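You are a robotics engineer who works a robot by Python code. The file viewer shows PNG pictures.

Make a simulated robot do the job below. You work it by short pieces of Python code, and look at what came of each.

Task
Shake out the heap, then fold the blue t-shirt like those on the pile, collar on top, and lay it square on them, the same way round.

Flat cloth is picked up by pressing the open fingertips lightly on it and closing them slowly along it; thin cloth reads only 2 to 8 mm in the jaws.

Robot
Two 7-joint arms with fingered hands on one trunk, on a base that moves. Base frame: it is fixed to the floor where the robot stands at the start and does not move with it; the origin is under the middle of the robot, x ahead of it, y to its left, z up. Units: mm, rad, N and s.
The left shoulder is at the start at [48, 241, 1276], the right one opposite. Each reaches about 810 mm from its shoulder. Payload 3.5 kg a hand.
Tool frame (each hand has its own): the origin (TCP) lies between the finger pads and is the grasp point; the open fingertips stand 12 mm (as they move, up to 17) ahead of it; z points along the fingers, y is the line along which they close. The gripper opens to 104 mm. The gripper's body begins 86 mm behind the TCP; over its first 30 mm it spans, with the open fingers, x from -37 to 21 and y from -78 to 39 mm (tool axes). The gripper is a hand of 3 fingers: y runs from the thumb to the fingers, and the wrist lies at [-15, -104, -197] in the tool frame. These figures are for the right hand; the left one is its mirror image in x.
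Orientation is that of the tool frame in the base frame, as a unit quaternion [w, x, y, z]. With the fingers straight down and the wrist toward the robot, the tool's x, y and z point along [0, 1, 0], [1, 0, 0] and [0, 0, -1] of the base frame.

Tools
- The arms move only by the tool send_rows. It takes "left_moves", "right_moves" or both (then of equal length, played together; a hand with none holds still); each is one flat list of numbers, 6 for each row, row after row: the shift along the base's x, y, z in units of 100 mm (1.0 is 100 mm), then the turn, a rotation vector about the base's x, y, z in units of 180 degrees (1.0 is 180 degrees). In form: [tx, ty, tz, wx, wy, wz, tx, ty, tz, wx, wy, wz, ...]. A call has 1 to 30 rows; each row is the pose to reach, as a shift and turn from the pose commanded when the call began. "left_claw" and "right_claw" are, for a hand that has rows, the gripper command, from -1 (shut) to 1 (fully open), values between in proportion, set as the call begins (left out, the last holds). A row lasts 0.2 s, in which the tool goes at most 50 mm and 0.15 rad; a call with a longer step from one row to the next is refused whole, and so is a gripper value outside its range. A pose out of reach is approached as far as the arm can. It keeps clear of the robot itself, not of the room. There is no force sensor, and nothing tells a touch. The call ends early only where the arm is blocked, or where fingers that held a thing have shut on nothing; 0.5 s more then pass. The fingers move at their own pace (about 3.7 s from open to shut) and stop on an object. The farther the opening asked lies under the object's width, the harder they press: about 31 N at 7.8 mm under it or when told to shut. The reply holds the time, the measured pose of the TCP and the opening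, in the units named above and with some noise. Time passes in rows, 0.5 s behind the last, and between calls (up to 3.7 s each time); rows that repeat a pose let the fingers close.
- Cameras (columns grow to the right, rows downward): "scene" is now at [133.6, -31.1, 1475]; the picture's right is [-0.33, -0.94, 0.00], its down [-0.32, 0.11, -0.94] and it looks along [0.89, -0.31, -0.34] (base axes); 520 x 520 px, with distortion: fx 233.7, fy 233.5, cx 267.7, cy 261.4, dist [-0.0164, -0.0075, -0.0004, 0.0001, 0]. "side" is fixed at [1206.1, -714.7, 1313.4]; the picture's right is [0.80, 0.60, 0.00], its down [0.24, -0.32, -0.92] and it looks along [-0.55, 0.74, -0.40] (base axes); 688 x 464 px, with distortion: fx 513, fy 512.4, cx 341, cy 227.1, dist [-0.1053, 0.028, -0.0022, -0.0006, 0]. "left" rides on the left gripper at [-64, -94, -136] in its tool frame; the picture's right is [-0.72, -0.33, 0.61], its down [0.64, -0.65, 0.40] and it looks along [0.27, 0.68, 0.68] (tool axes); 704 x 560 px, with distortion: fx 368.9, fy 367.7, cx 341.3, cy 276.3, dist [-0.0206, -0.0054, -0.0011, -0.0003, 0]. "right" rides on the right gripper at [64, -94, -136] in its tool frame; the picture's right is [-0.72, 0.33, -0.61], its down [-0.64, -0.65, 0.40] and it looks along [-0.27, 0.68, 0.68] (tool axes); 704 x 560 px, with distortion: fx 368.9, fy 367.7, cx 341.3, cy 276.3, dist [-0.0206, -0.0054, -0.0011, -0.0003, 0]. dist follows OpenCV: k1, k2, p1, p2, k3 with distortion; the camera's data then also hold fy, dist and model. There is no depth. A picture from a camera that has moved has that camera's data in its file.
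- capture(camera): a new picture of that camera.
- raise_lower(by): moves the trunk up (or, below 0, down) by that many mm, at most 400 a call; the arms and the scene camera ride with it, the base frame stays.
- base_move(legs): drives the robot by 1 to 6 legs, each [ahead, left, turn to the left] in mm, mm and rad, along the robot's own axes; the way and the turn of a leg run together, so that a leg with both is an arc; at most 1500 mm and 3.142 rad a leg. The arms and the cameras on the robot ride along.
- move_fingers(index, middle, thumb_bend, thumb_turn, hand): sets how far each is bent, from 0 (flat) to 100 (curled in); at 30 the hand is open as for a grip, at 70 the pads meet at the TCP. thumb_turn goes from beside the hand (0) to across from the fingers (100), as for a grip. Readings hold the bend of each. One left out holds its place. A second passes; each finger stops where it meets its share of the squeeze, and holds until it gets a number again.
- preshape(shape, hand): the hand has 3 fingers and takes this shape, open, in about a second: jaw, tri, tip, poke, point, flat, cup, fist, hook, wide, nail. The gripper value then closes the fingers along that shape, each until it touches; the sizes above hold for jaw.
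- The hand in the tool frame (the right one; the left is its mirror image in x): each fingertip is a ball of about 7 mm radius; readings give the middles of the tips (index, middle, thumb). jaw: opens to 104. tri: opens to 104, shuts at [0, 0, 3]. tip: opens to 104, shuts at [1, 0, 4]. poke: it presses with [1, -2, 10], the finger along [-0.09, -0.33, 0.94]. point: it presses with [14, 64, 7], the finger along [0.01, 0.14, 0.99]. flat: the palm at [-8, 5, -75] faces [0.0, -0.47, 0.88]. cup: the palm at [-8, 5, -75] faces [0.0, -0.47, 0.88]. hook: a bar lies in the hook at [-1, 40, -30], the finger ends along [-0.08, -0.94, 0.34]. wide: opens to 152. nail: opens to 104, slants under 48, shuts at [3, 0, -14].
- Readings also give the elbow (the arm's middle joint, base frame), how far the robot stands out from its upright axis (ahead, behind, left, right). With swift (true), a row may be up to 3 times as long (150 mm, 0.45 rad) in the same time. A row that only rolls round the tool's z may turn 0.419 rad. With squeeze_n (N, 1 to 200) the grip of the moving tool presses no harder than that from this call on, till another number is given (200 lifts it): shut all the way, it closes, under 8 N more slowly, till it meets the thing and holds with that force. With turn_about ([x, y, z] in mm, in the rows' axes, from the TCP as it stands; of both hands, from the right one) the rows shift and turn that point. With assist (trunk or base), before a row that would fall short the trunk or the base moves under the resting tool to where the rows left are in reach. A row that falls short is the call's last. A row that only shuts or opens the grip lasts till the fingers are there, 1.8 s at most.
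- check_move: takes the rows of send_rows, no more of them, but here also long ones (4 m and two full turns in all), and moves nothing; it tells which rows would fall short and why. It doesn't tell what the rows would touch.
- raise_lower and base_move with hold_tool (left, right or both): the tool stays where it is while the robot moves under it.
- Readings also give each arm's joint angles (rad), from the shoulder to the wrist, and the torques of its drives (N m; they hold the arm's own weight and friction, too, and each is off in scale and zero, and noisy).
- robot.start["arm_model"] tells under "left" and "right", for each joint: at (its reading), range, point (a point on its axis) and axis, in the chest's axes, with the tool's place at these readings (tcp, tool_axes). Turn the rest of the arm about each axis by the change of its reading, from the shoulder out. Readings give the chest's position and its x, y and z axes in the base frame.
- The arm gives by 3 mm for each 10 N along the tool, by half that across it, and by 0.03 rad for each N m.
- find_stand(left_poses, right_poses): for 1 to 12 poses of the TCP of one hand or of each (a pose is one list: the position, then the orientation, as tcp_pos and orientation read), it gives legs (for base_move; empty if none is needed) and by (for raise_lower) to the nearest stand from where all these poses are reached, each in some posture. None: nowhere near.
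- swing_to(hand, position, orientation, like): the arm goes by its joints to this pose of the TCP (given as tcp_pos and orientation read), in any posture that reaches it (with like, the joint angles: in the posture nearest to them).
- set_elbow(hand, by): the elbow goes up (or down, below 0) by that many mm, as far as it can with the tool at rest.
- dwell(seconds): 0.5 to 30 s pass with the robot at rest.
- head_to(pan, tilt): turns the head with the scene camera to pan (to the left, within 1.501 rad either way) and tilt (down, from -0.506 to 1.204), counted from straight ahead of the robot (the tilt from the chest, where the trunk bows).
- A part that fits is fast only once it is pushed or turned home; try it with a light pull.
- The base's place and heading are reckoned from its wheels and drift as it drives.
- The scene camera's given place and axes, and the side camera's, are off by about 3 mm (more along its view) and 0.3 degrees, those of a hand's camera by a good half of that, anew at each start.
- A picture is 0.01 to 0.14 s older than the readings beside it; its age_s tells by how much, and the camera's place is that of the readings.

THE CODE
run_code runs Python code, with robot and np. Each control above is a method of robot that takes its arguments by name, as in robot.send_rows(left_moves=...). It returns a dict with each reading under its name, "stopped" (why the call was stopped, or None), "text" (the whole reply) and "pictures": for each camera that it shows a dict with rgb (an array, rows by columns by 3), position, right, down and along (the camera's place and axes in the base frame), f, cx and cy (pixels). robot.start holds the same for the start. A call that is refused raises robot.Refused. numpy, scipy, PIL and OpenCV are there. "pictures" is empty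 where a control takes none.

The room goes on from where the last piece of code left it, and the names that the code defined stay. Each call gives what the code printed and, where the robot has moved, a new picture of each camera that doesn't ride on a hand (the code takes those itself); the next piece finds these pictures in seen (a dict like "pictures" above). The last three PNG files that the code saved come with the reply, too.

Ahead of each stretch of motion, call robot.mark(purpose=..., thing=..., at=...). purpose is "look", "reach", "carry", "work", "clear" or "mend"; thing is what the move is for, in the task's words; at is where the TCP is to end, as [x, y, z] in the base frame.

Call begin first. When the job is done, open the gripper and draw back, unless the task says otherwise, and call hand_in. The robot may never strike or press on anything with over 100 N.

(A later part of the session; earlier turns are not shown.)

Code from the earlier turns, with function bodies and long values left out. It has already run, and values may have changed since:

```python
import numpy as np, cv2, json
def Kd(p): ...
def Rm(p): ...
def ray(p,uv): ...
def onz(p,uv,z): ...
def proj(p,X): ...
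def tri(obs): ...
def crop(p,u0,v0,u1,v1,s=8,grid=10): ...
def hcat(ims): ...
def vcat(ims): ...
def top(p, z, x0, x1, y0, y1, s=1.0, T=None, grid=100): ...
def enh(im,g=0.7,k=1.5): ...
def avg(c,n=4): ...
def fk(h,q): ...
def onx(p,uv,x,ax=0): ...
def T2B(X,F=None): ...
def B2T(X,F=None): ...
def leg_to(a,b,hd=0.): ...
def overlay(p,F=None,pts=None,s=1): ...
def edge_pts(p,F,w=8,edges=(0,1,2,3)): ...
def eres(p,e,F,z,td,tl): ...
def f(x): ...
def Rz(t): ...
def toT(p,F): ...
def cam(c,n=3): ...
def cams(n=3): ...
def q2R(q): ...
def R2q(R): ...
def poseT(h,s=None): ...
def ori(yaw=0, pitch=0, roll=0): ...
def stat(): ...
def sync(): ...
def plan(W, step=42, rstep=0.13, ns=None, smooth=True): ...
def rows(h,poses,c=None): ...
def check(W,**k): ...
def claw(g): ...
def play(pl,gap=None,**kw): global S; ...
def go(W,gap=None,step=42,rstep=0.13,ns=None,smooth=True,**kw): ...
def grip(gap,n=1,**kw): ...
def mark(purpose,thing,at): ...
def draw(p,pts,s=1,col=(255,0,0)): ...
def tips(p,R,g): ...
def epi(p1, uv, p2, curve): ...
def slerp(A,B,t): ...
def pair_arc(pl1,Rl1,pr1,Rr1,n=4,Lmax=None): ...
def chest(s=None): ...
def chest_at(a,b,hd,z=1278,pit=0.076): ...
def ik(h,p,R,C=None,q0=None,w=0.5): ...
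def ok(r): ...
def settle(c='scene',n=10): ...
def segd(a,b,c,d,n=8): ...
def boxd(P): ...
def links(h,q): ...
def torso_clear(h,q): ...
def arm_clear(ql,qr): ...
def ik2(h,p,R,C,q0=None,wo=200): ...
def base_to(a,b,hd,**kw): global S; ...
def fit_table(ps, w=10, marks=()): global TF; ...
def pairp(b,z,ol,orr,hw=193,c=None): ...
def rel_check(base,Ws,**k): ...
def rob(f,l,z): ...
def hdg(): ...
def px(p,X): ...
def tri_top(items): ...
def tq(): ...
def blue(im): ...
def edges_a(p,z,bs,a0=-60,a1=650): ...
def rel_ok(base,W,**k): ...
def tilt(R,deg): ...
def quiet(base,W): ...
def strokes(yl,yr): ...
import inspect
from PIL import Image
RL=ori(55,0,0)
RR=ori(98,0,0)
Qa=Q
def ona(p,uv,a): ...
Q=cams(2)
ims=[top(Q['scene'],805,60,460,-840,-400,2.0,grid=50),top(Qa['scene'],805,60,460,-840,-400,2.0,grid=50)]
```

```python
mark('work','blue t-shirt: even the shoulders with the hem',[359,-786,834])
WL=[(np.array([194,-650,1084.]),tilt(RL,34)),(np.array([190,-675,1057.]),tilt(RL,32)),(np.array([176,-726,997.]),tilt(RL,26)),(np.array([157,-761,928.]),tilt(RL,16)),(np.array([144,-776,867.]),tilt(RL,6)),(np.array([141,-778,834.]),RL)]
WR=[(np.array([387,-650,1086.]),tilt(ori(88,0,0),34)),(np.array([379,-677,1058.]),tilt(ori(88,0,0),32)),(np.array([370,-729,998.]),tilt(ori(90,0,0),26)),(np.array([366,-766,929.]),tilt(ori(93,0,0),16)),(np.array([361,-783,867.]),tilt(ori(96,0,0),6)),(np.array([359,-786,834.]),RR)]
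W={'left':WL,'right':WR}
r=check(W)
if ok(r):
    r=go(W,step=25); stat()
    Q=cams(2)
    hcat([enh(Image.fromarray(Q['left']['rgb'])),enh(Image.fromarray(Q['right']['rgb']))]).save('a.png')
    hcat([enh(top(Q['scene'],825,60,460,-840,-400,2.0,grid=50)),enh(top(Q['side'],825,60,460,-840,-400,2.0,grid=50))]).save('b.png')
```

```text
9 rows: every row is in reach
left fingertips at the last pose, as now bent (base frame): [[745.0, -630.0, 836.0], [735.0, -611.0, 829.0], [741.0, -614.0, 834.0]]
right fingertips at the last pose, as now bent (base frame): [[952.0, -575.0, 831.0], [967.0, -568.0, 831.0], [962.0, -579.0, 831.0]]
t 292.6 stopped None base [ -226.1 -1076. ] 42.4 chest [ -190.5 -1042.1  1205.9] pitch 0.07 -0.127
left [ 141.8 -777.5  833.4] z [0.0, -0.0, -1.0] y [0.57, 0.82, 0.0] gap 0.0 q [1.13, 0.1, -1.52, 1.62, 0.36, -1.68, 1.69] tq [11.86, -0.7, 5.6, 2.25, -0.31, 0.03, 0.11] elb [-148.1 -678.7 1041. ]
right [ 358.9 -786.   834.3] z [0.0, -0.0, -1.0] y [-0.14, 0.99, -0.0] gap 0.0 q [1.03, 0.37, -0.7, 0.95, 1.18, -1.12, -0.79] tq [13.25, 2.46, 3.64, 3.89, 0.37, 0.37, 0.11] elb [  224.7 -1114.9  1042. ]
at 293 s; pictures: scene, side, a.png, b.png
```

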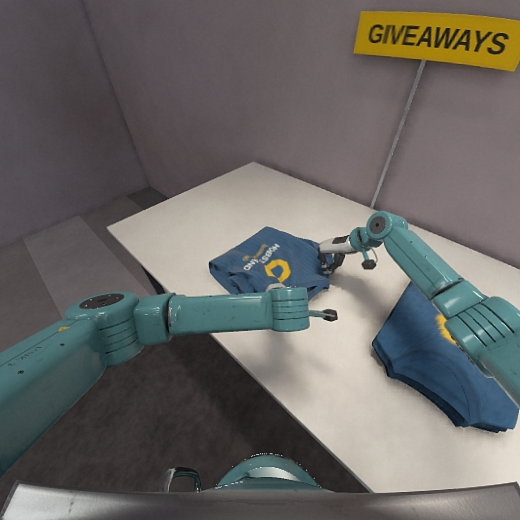

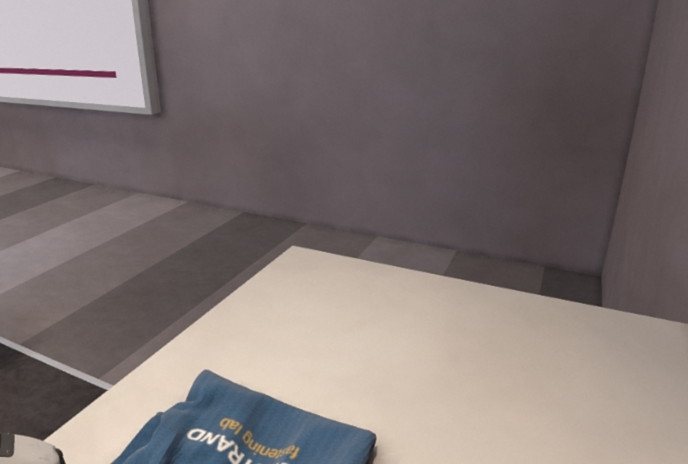

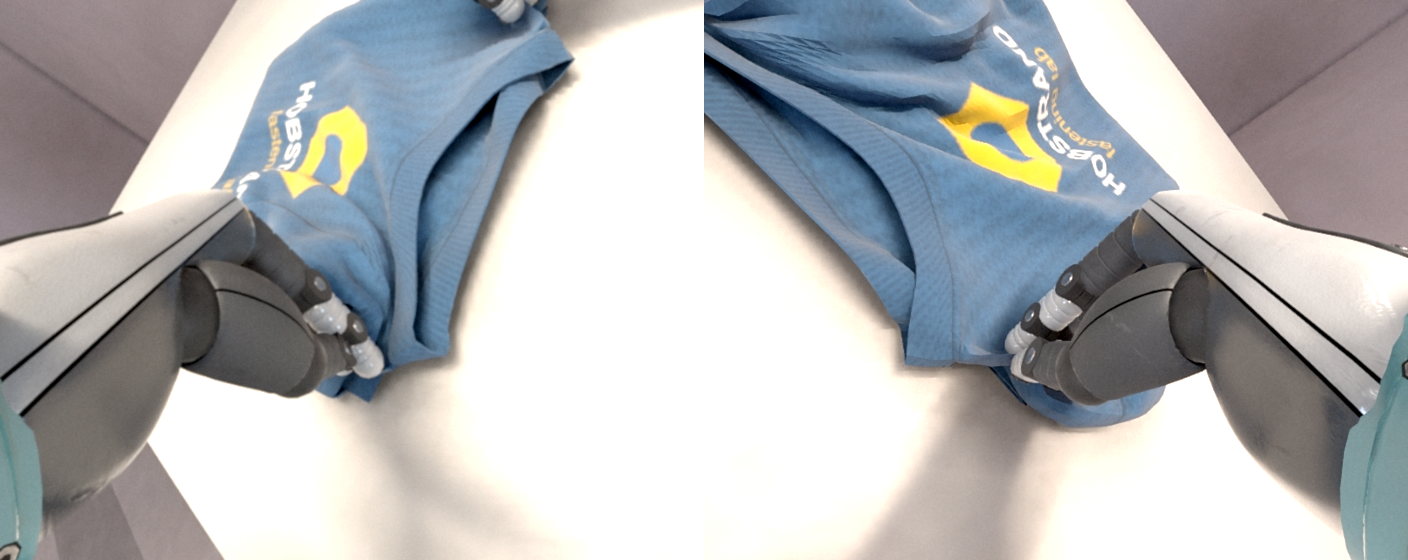

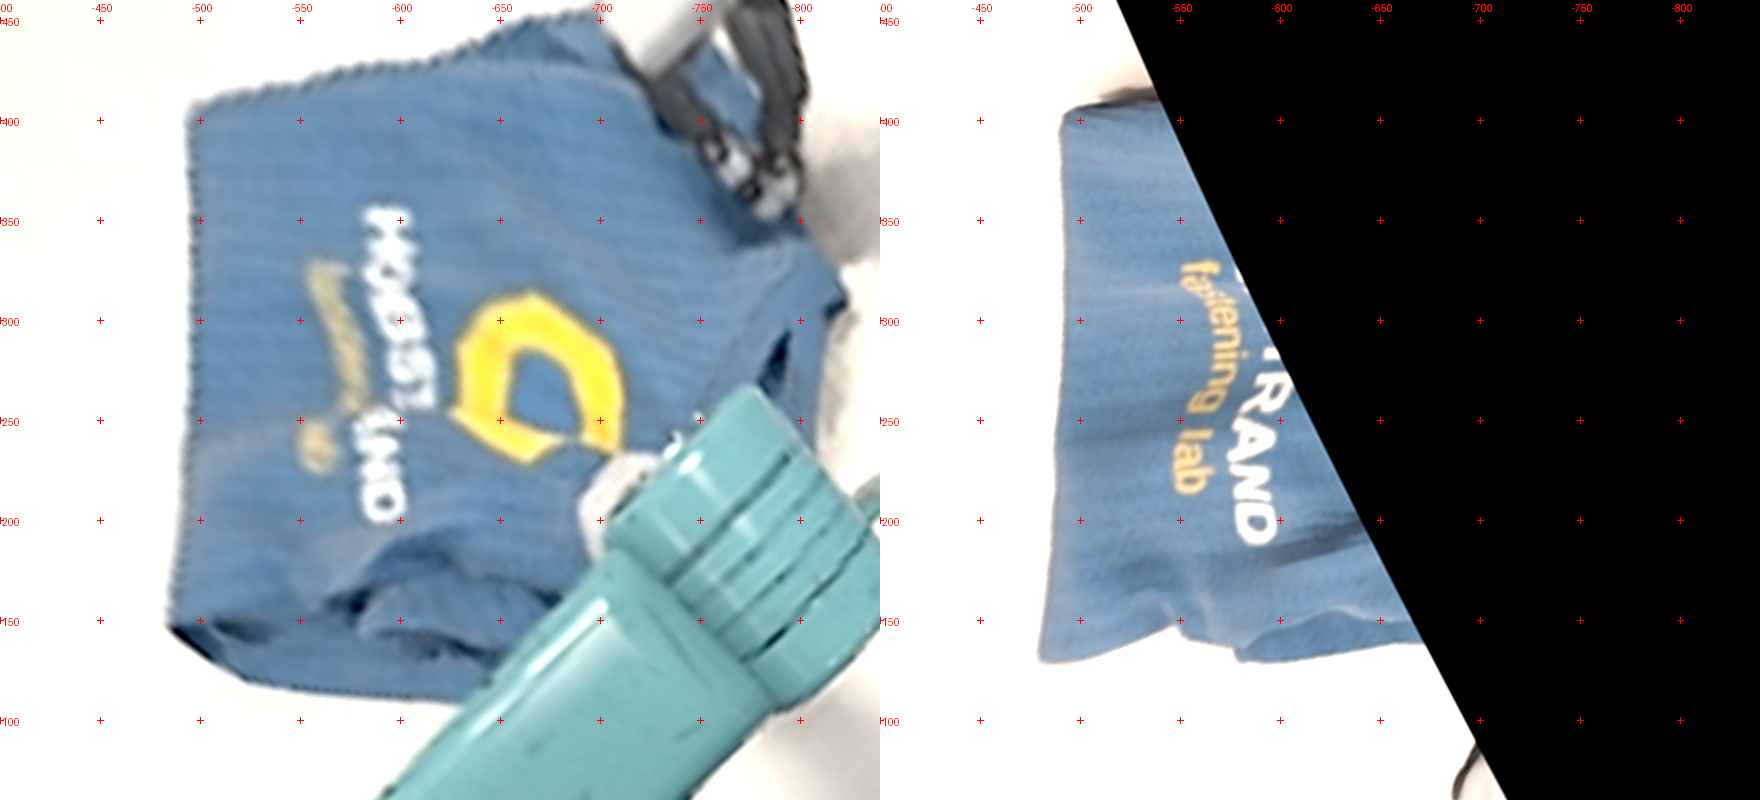

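```python
Qc=Q
enh(crop(Q['scene'],200,210,390,320,8,10),0.6,1.8).save('a.png')
hcat([enh(crop(Q['right'],230,180,520,450,3,20),0.6,1.6),enh(crop(Q['left'],260,0,620,160,3,20),0.6,1.6)]).save('b.png')
hcat([enh(top(Q['right'],815,260,500,-860,-600,3.0,grid=20)),enh(top(Q['scene'],815,260,500,-860,-600,3.0,grid=20))]).save('c.png')
```

```text
at 293 s; pictures: a.png, b.png, c.png
```

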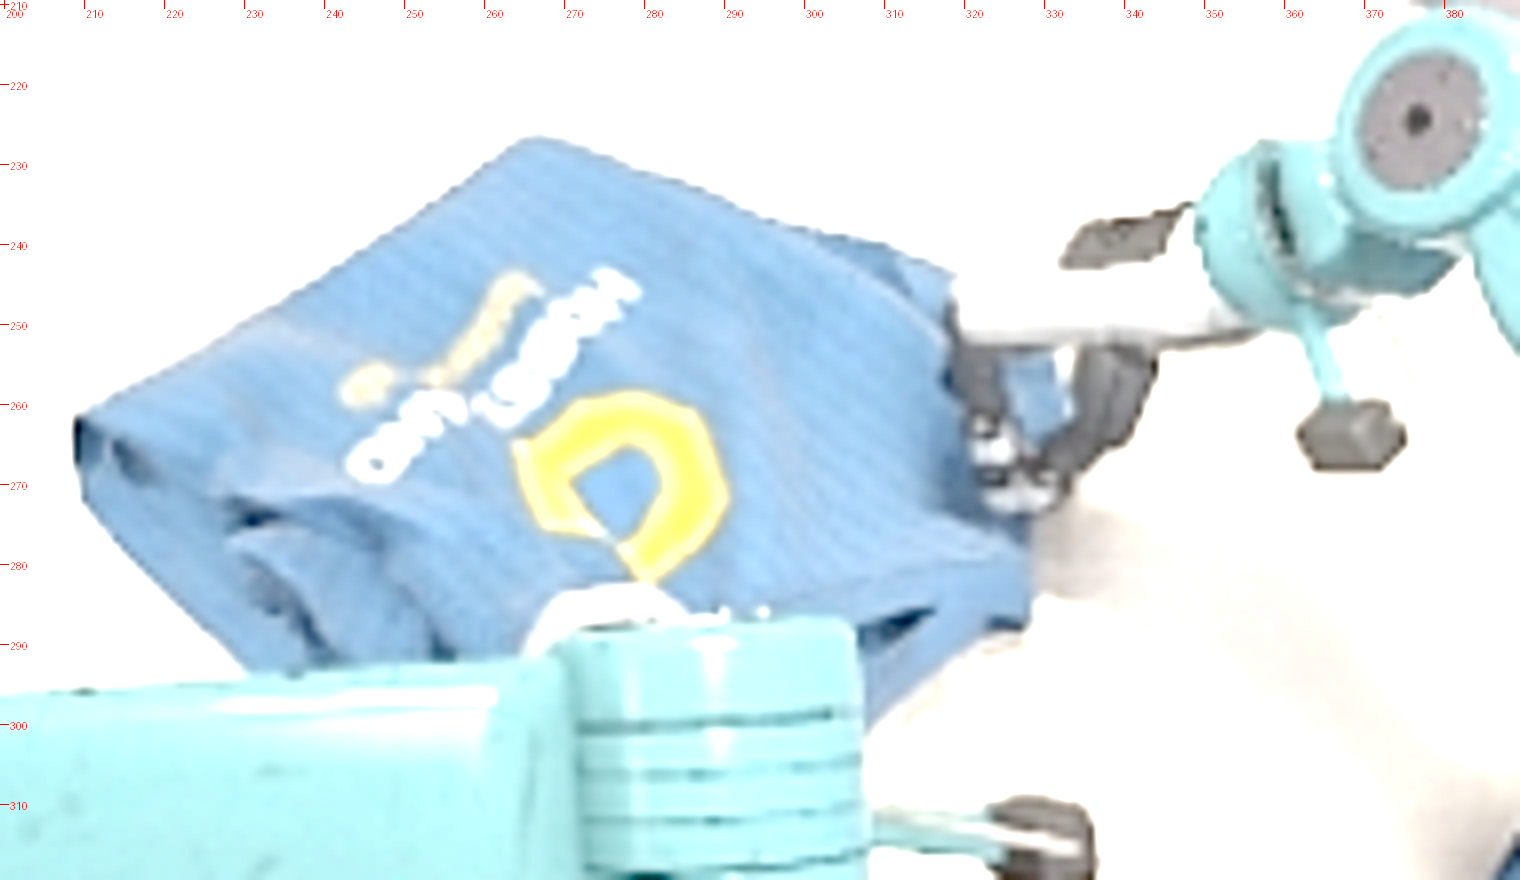

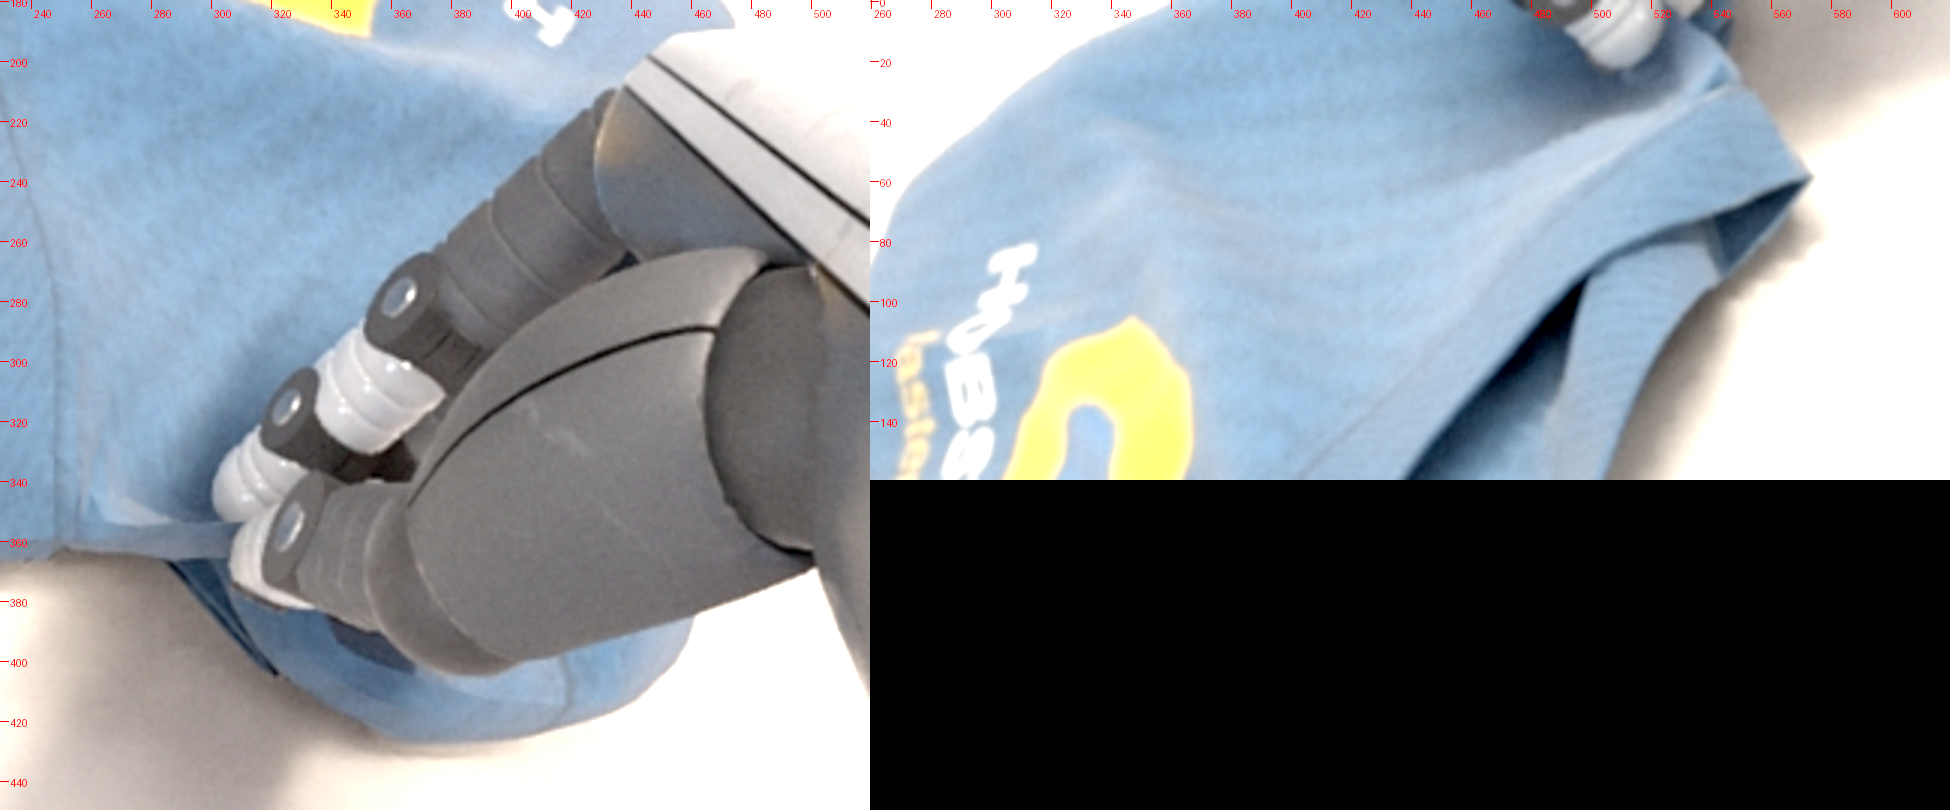

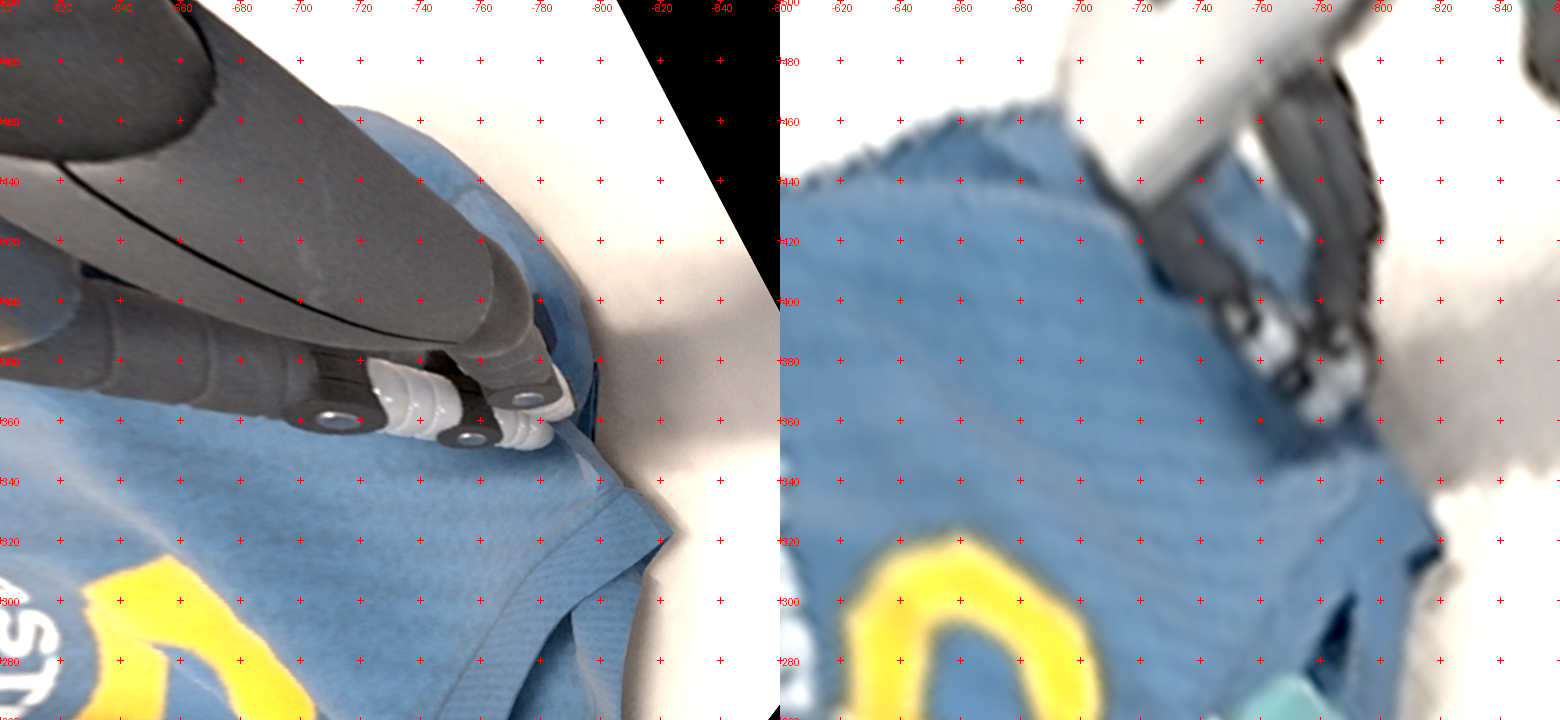

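```python
def relay(aL=185,aR=378,bt=-495,tlA=50,yA=72):
    L=[(np.array([aL,bt,1108.]),tilt(ori(50,0,0),tlA-15)),(np.array([aL,bt-25,1078.]),tilt(ori(50,0,0),tlA-15)),(np.array([aL-5,-600,1066.]),tilt(RL,33)),(np.array([aL-14,-675,1038.]),tilt(RL,30)),(np.array([160,-726,987.]),tilt(RL,25)),(np.array([150,-759,925.]),tilt(RL,16)),(np.array([143,-774,867.]),tilt(RL,6)),(np.array([141,-778,834.]),RL),(np.array([141,-768,812.]),RL)]
    R=[(np.array([aR,bt,1108.]),tilt(ori(yA,0,0),tlA)),(np.array([aR,bt-25,1078.]),tilt(ori(yA,0,0),tlA)),(np.array([aR-2,-600,1066.]),tilt(ori(82,0,0),38)),(np.array([aR-6,-677,1038.]),tilt(ori(88,0,0),32)),(np.array([368,-729,987.]),tilt(ori(90,0,0),26)),(np.array([364,-764,925.]),tilt(ori(93,0,0),16)),(np.array([361,-781,867.]),tilt(ori(96,0,0),6)),(np.array([359,-786,834.]),RR),(np.array([359,-776,812.]),RR)]
    return {'left':L,'right':R}
import io,contextlib
for base in [(-226,-1000,42.4),(-226,-980,42.4),(-226,-960,42.4),(-226,-990,50),(-226,-940,36)]:
    for tlA,yA in [(45,75),(55,70)]:
        print('--',base,tlA,yA)
        buf=io.StringIO()
        with contextlib.redirect_stdout(buf):
            r=rel_check(base,relay(tlA=tlA,yA=yA))
        print('\n'.join(l[:260] for l in buf.getvalue().split('\n') if l and 'fingertips' not in l))
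```

```text
-- (-226, -1000, 42.4) 45 75
34 rows: right hand would fall short: row 6, 7, 8, 9, 10, 11, 12, 13, 14 (row 6: the arm is stretched; short by 7.0 mm and 0.017 rad; another posture of the arm reaches the last pose; with assist the robot looks for a place from which the rows are in reach)
-- (-226, -1000, 42.4) 55 70
35 rows: right hand would fall short: row 9 (row 9: the arm is stretched; short by 8.0 mm and 0.017 rad; another posture of the arm reaches the last pose; with assist the robot looks for a place from which the rows are in reach)
-- (-226, -980, 42.4) 45 75
33 rows: every row is in reach
-- (-226, -980, 42.4) 55 70
34 rows: every row is in reach
-- (-226, -960, 42.4) 45 75
32 rows: every row is in reach
-- (-226, -960, 42.4) 55 70
33 rows: every row is in reach
-- (-226, -990, 50) 45 75
32 rows: every row is in reach
-- (-226, -990, 50) 55 70
33 rows: every row is in reach
-- (-226, -940, 36) 45 75
34 rows: every row is in reach
-- (-226, -940, 36) 55 70
35 rows: every row is in reach
at 293 s; pictures: scene, side
```

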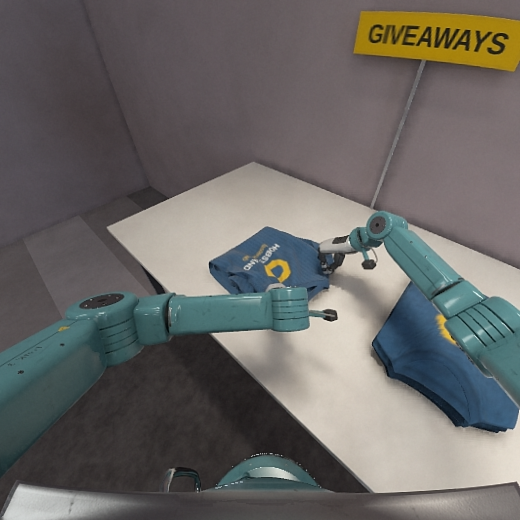

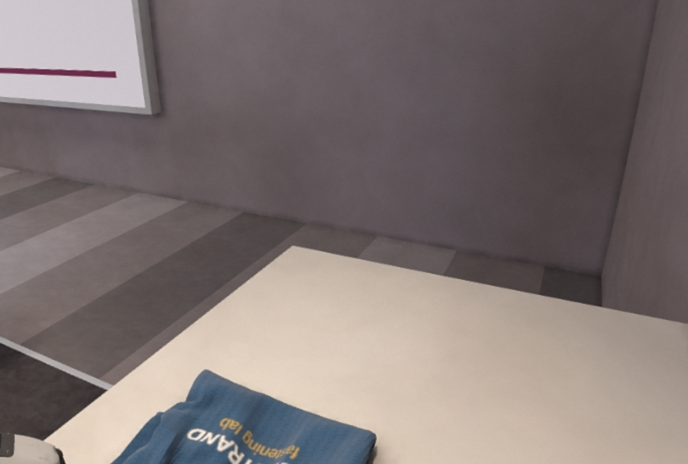

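```python
mark('mend','blue t-shirt: far sleeve bulges out, lay the top half again',[382,-505,1105])
WL=[(np.array([144,-768,880.]),tilt(RL,7)),(np.array([152,-738,960.]),tilt(RL,18)),(np.array([163,-680,1045.]),tilt(RL,28)),(np.array([174,-605,1103.]),tilt(ori(52,0,0),32))]
WR=[(np.array([361,-775,880.]),tilt(ori(96,0,0),7)),(np.array([367,-742,960.]),tilt(ori(92,0,0),20)),(np.array([375,-682,1045.]),tilt(ori(86,0,0),32)),(np.array([382,-605,1103.]),tilt(ori(78,0,0),42))]
W={'left':WL,'right':WR}
r=check(W)
if ok(r):
    r=go(W,step=32); stat()
    r=base_to(-226,-976,42.4); stat()
    Q=cams(1); fit_table([Q['scene']['raw']],w=14); sync(); stat()
    Q=cams(2)
    hcat([enh(Image.fromarray(Q['left']['rgb'])),enh(Image.fromarray(Q['right']['rgb']))]).save('a.png')
    enh(crop(Q['scene'],180,130,400,340,5,10)).save('b.png')
    enh(top(Q['scene'],810,60,500,-840,-400,2.0,grid=50)).save('c.png')
```

```text
11 rows: every row is in reach
left fingertips at the last pose, as now bent (base frame): [[734.0, -453.0, 1098.0], [725.0, -432.0, 1104.0], [731.0, -439.0, 1105.0]]
right fingertips at the last pose, as now bent (base frame): [[928.0, -389.0, 1101.0], [945.0, -387.0, 1099.0], [936.0, -393.0, 1096.0]]
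t 295.9 stopped None base [ -225.4 -1073.5] 42.3 chest [ -190.5 -1042.3  1206.5] pitch 0.07 -0.127
left [ 174.6 -604.6 1103.4] z [-0.0, 0.53, -0.85] y [0.62, 0.67, 0.42] gap 0.0 q [1.68, 0.2, -1.45, 1.61, 0.41, -1.84, 1.2] tq [14.2, 1.89, 6.09, 0.24, -0.62, 0.04, 0.18] elb [-137.3 -623.6 1200. ]
right [ 382.1 -605.4 1102.7] z [0.0, 0.67, -0.75] y [0.21, 0.73, 0.65] gap 0.0 q [1.29, 0.12, -0.44, 0.84, 1.2, -0.71, -0.55] tq [15.62, 0.55, 2.68, 5.06, 0.47, 0.79, 0.21] elb [  215.1 -1034.1  1108. ]
leg [65.277, 72.463, 0.002]
t 297.4 stopped None base [-227.9 -978. ] 42.4 chest [-191.5 -944.6 1206.6] pitch 0.07 -0.127
left [ 172.3 -506.2 1102.8] z [-0.0, 0.53, -0.85] y [0.61, 0.67, 0.42] gap 0.0 q [1.67, 0.2, -1.45, 1.61, 0.41, -1.84, 1.2] tq [14.66, 1.62, 6.38, -0.17, -0.53, 0.11, 0.1] elb [-139.5 -526.1 1200. ]
right [ 379.4 -506.  1102.5] z [-0.0, 0.67, -0.75] y [0.2, 0.73, 0.65] gap 0.0 q [1.29, 0.13, -0.44, 0.85, 1.2, -0.71, -0.54] tq [16.16, -0.28, 2.86, 4.73, 0.55, 0.76, 0.14] elb [ 214.1 -935.9 1108. ]
table [417.1 101.2 247.1] n [[20, 26, 0, 48]] med 0.71 base shift [-0.4  1.2] dth 0.02
t 297.4 stopped None base [-228.3 -976.8] 42.3 chest [-191.9 -943.4 1206.6] pitch 0.07 -0.127
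left [ 172.1 -505.1 1102.8] z [-0.0, 0.53, -0.85] y [0.61, 0.67, 0.42] gap 0.0 q [1.67, 0.2, -1.45, 1.61, 0.41, -1.84, 1.2] tq [14.66, 1.62, 6.38, -0.17, -0.53, 0.11, 0.1] elb [-139.7 -524.9 1200. ]
right [ 379.2 -505.1 1102.5] z [0.0, 0.67, -0.75] y [0.2, 0.73, 0.65] gap 0.0 q [1.29, 0.13, -0.44, 0.85, 1.2, -0.71, -0.54] tq [16.16, -0.28, 2.86, 4.73, 0.55, 0.76, 0.14] elb [ 213.7 -934.9 1108. ]
at 299 s; pictures: scene, side, a.png, b.png, c.png
```

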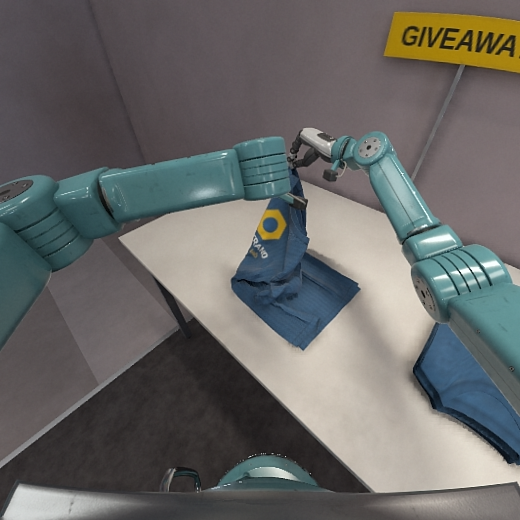

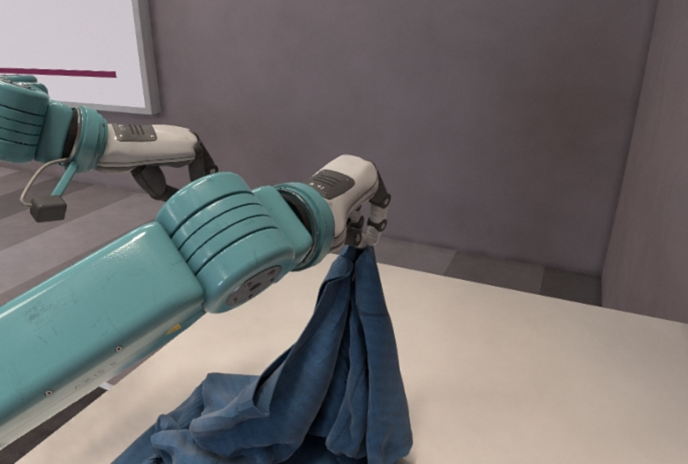

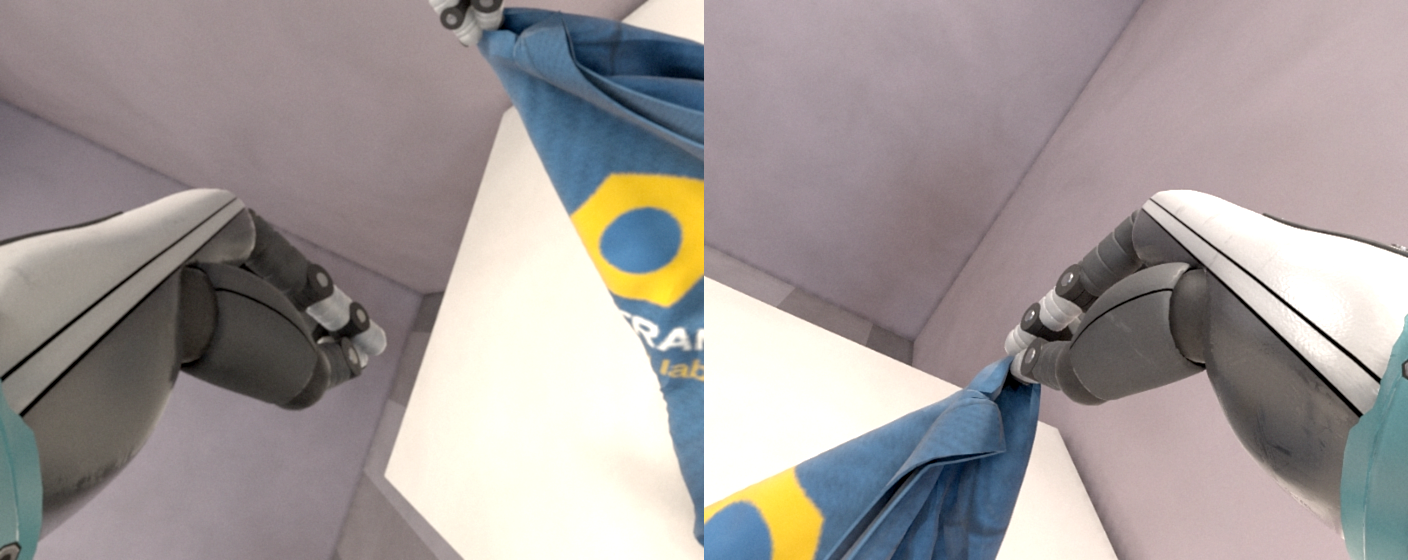

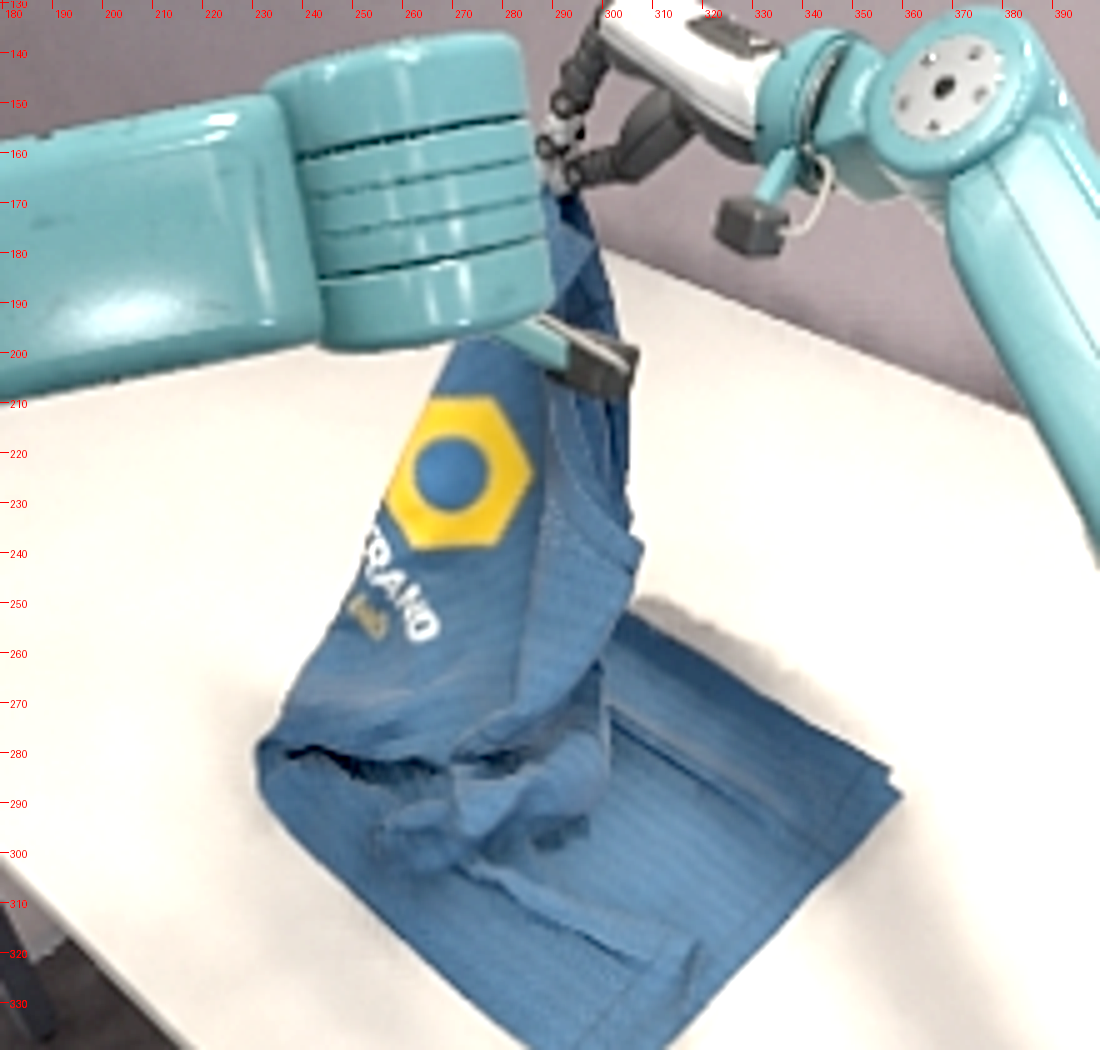

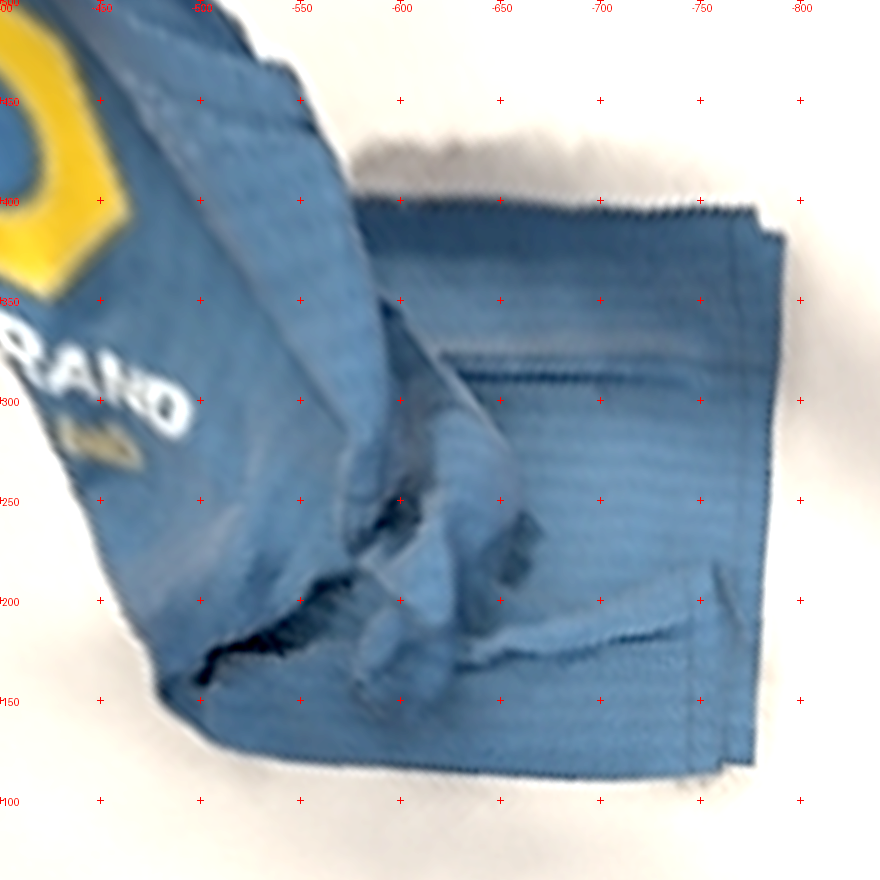

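```python
Qd=cams(4); Q=Qd
enh(crop(Q['side'],130,230,430,464,5,20),0.55,1.7).save('a.png')
enh(crop(Q['scene'],225,190,335,315,10,10),0.55,1.6).save('b.png')
hcat([enh(crop(Q['right'],100,330,360,560,4,20),0.6,1.6),enh(crop(Q['left'],440,0,704,230,3,20),0.6,1.6)]).save('c.png')
```

```text
at 300 s; pictures: a.png, b.png, c.png
```

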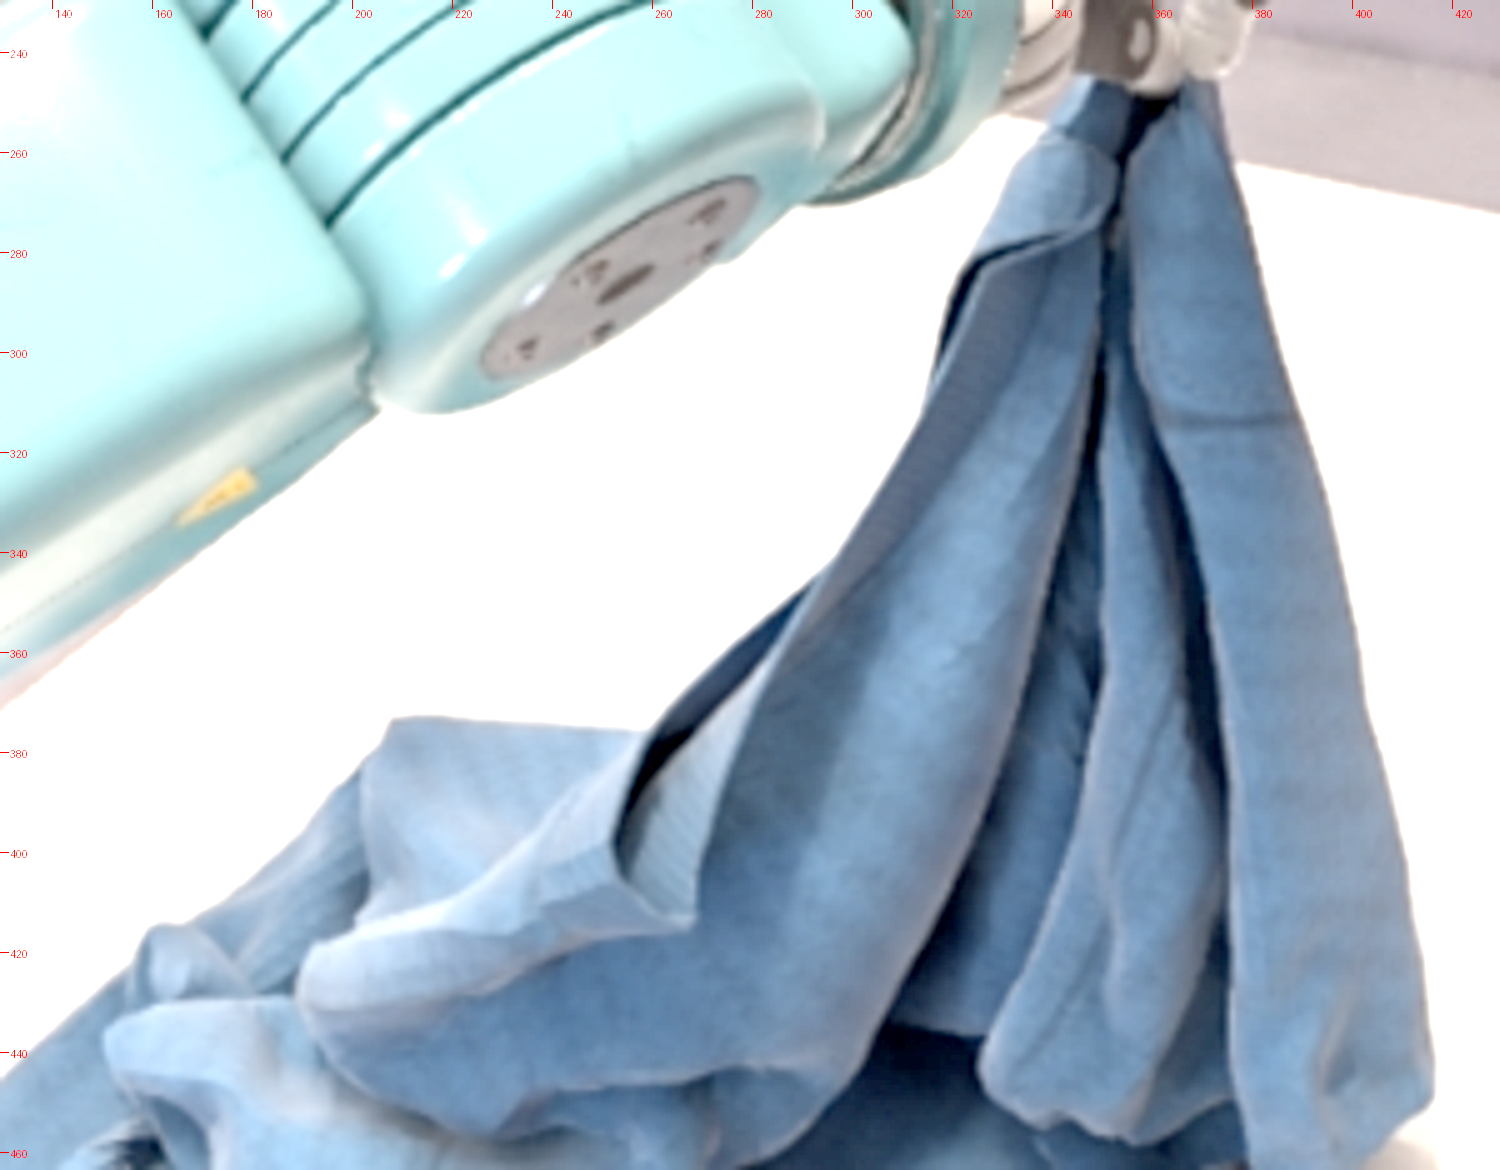

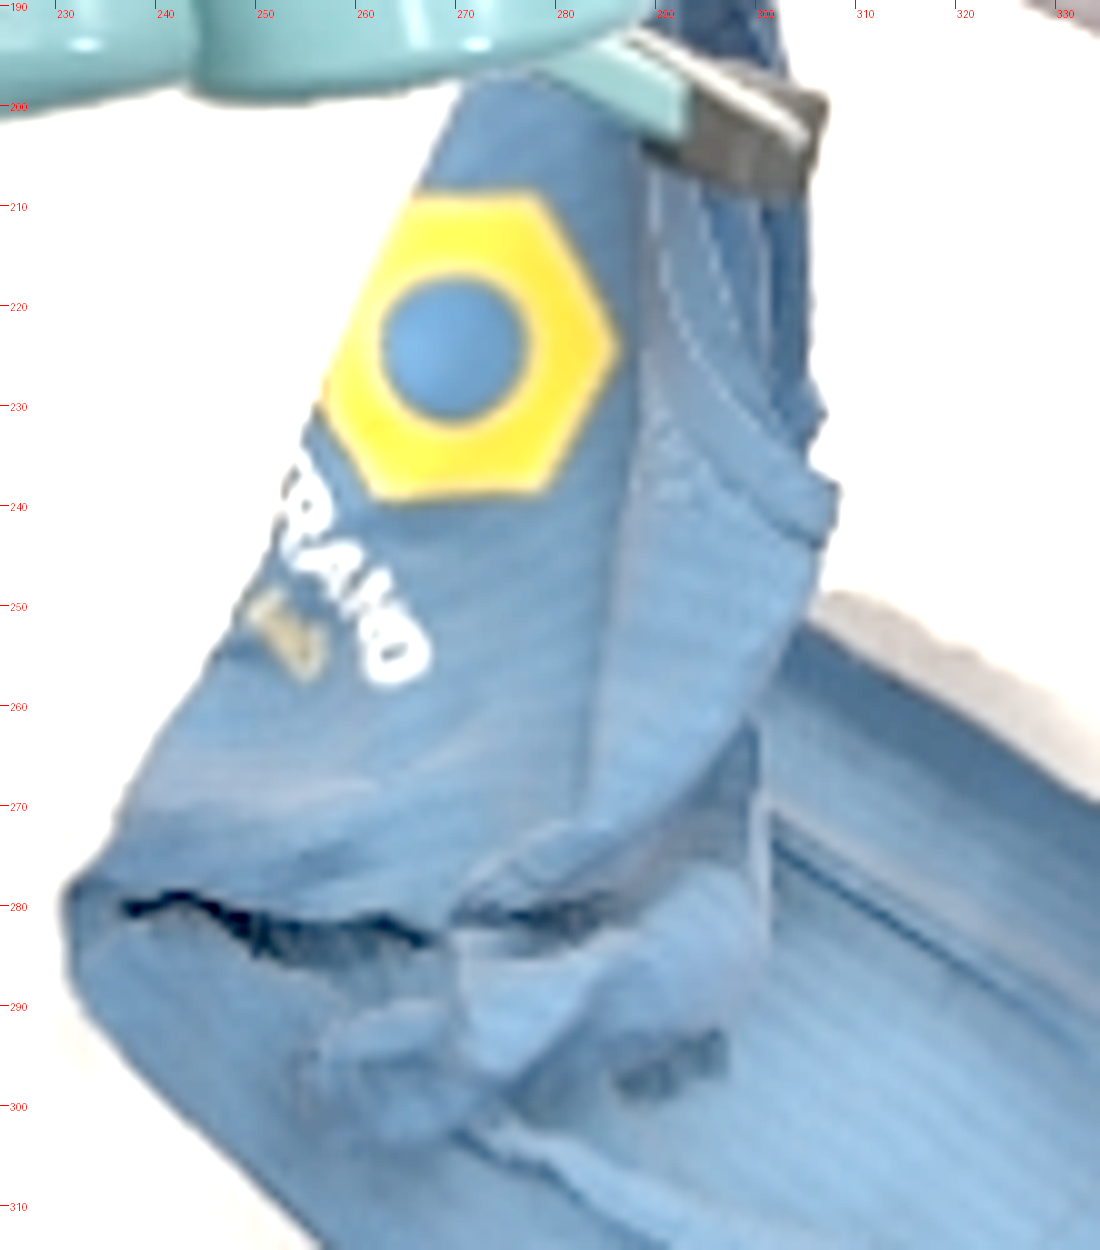

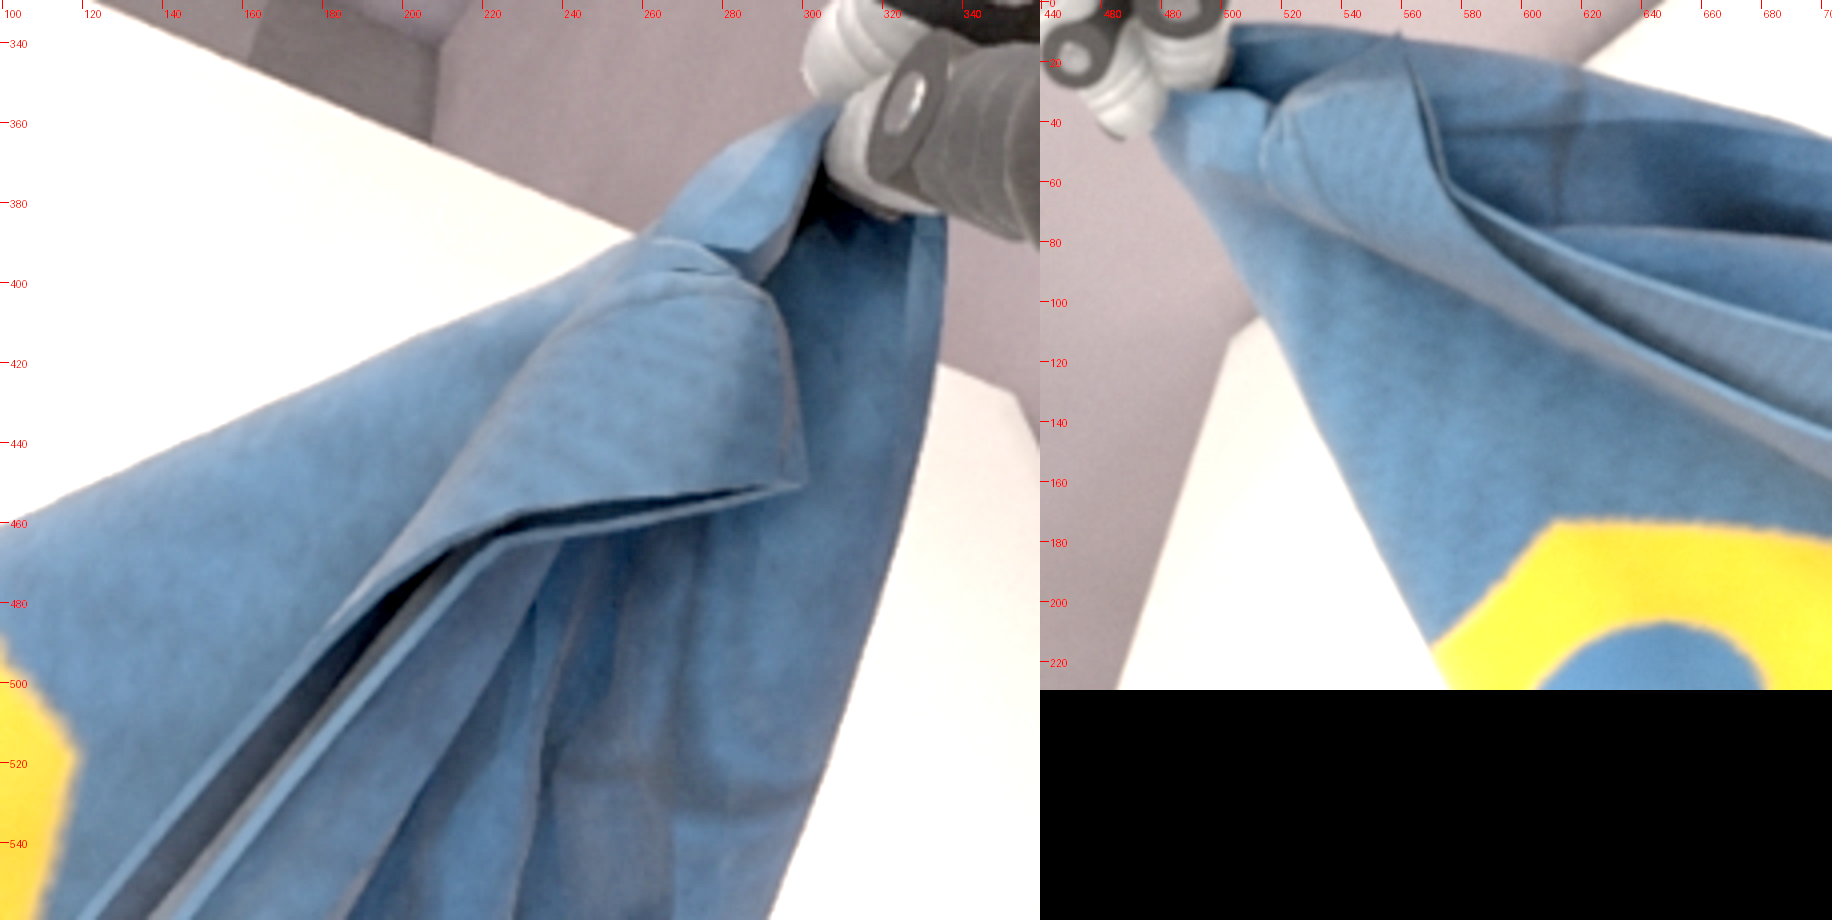

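```python
for s_,d_ in [((308.3,238.5),(254,405)),((308.3,238.5),(262,413)),((306.8,244),(238,414)),((306.8,244),(244,417)),((307,231),(268,412)),((269.5,281),(190,425)),((231,278),(208,374)),((256,296),(160,417)),((274,297),(151,438))]:
    print(s_,d_,tri([(Q['scene'],s_),(Q['side'],d_)]))
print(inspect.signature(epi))
# epipolar lines of points on the scene outline
from PIL import ImageDraw
im=enh(crop(Q['side'],130,340,330,464,8,20),0.55,1.7); d=ImageDraw.Draw(im)
for uv,c in [((308.3,238.5),'red'),((306.8,244),'orange'),((304.5,252),'yellow'),((299.5,261.5),'lime'),((293,268.5),'cyan'),((284,275),'magenta'),((270,281),'white')]:
    pts=[]
    for z in range(820,1000,10):
        X=onz(Q['scene'],uv,z); u,v=px(Q['side'],X); pts.append(((u-130)*8,(v-340)*8))
        if z%20==0: d.text(pts[-1],str(z),fill=c)
    d.line(pts,fill=c)
im.save('a.png')
```

```text
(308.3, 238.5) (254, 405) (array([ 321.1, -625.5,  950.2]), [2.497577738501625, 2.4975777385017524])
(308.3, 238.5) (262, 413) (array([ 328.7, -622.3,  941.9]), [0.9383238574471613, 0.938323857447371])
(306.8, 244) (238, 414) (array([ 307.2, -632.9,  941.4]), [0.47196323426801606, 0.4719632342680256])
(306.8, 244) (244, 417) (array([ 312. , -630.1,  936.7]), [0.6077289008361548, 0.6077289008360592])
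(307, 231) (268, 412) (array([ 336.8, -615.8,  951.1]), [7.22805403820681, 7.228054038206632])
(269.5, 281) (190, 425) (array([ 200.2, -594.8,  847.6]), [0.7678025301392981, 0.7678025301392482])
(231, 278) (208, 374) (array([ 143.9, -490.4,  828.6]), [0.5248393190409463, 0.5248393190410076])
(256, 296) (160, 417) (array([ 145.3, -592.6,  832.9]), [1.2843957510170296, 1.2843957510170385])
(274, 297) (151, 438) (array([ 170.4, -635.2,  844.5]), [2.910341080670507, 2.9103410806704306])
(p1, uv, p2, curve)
at 300 s; pictures: a.png
```

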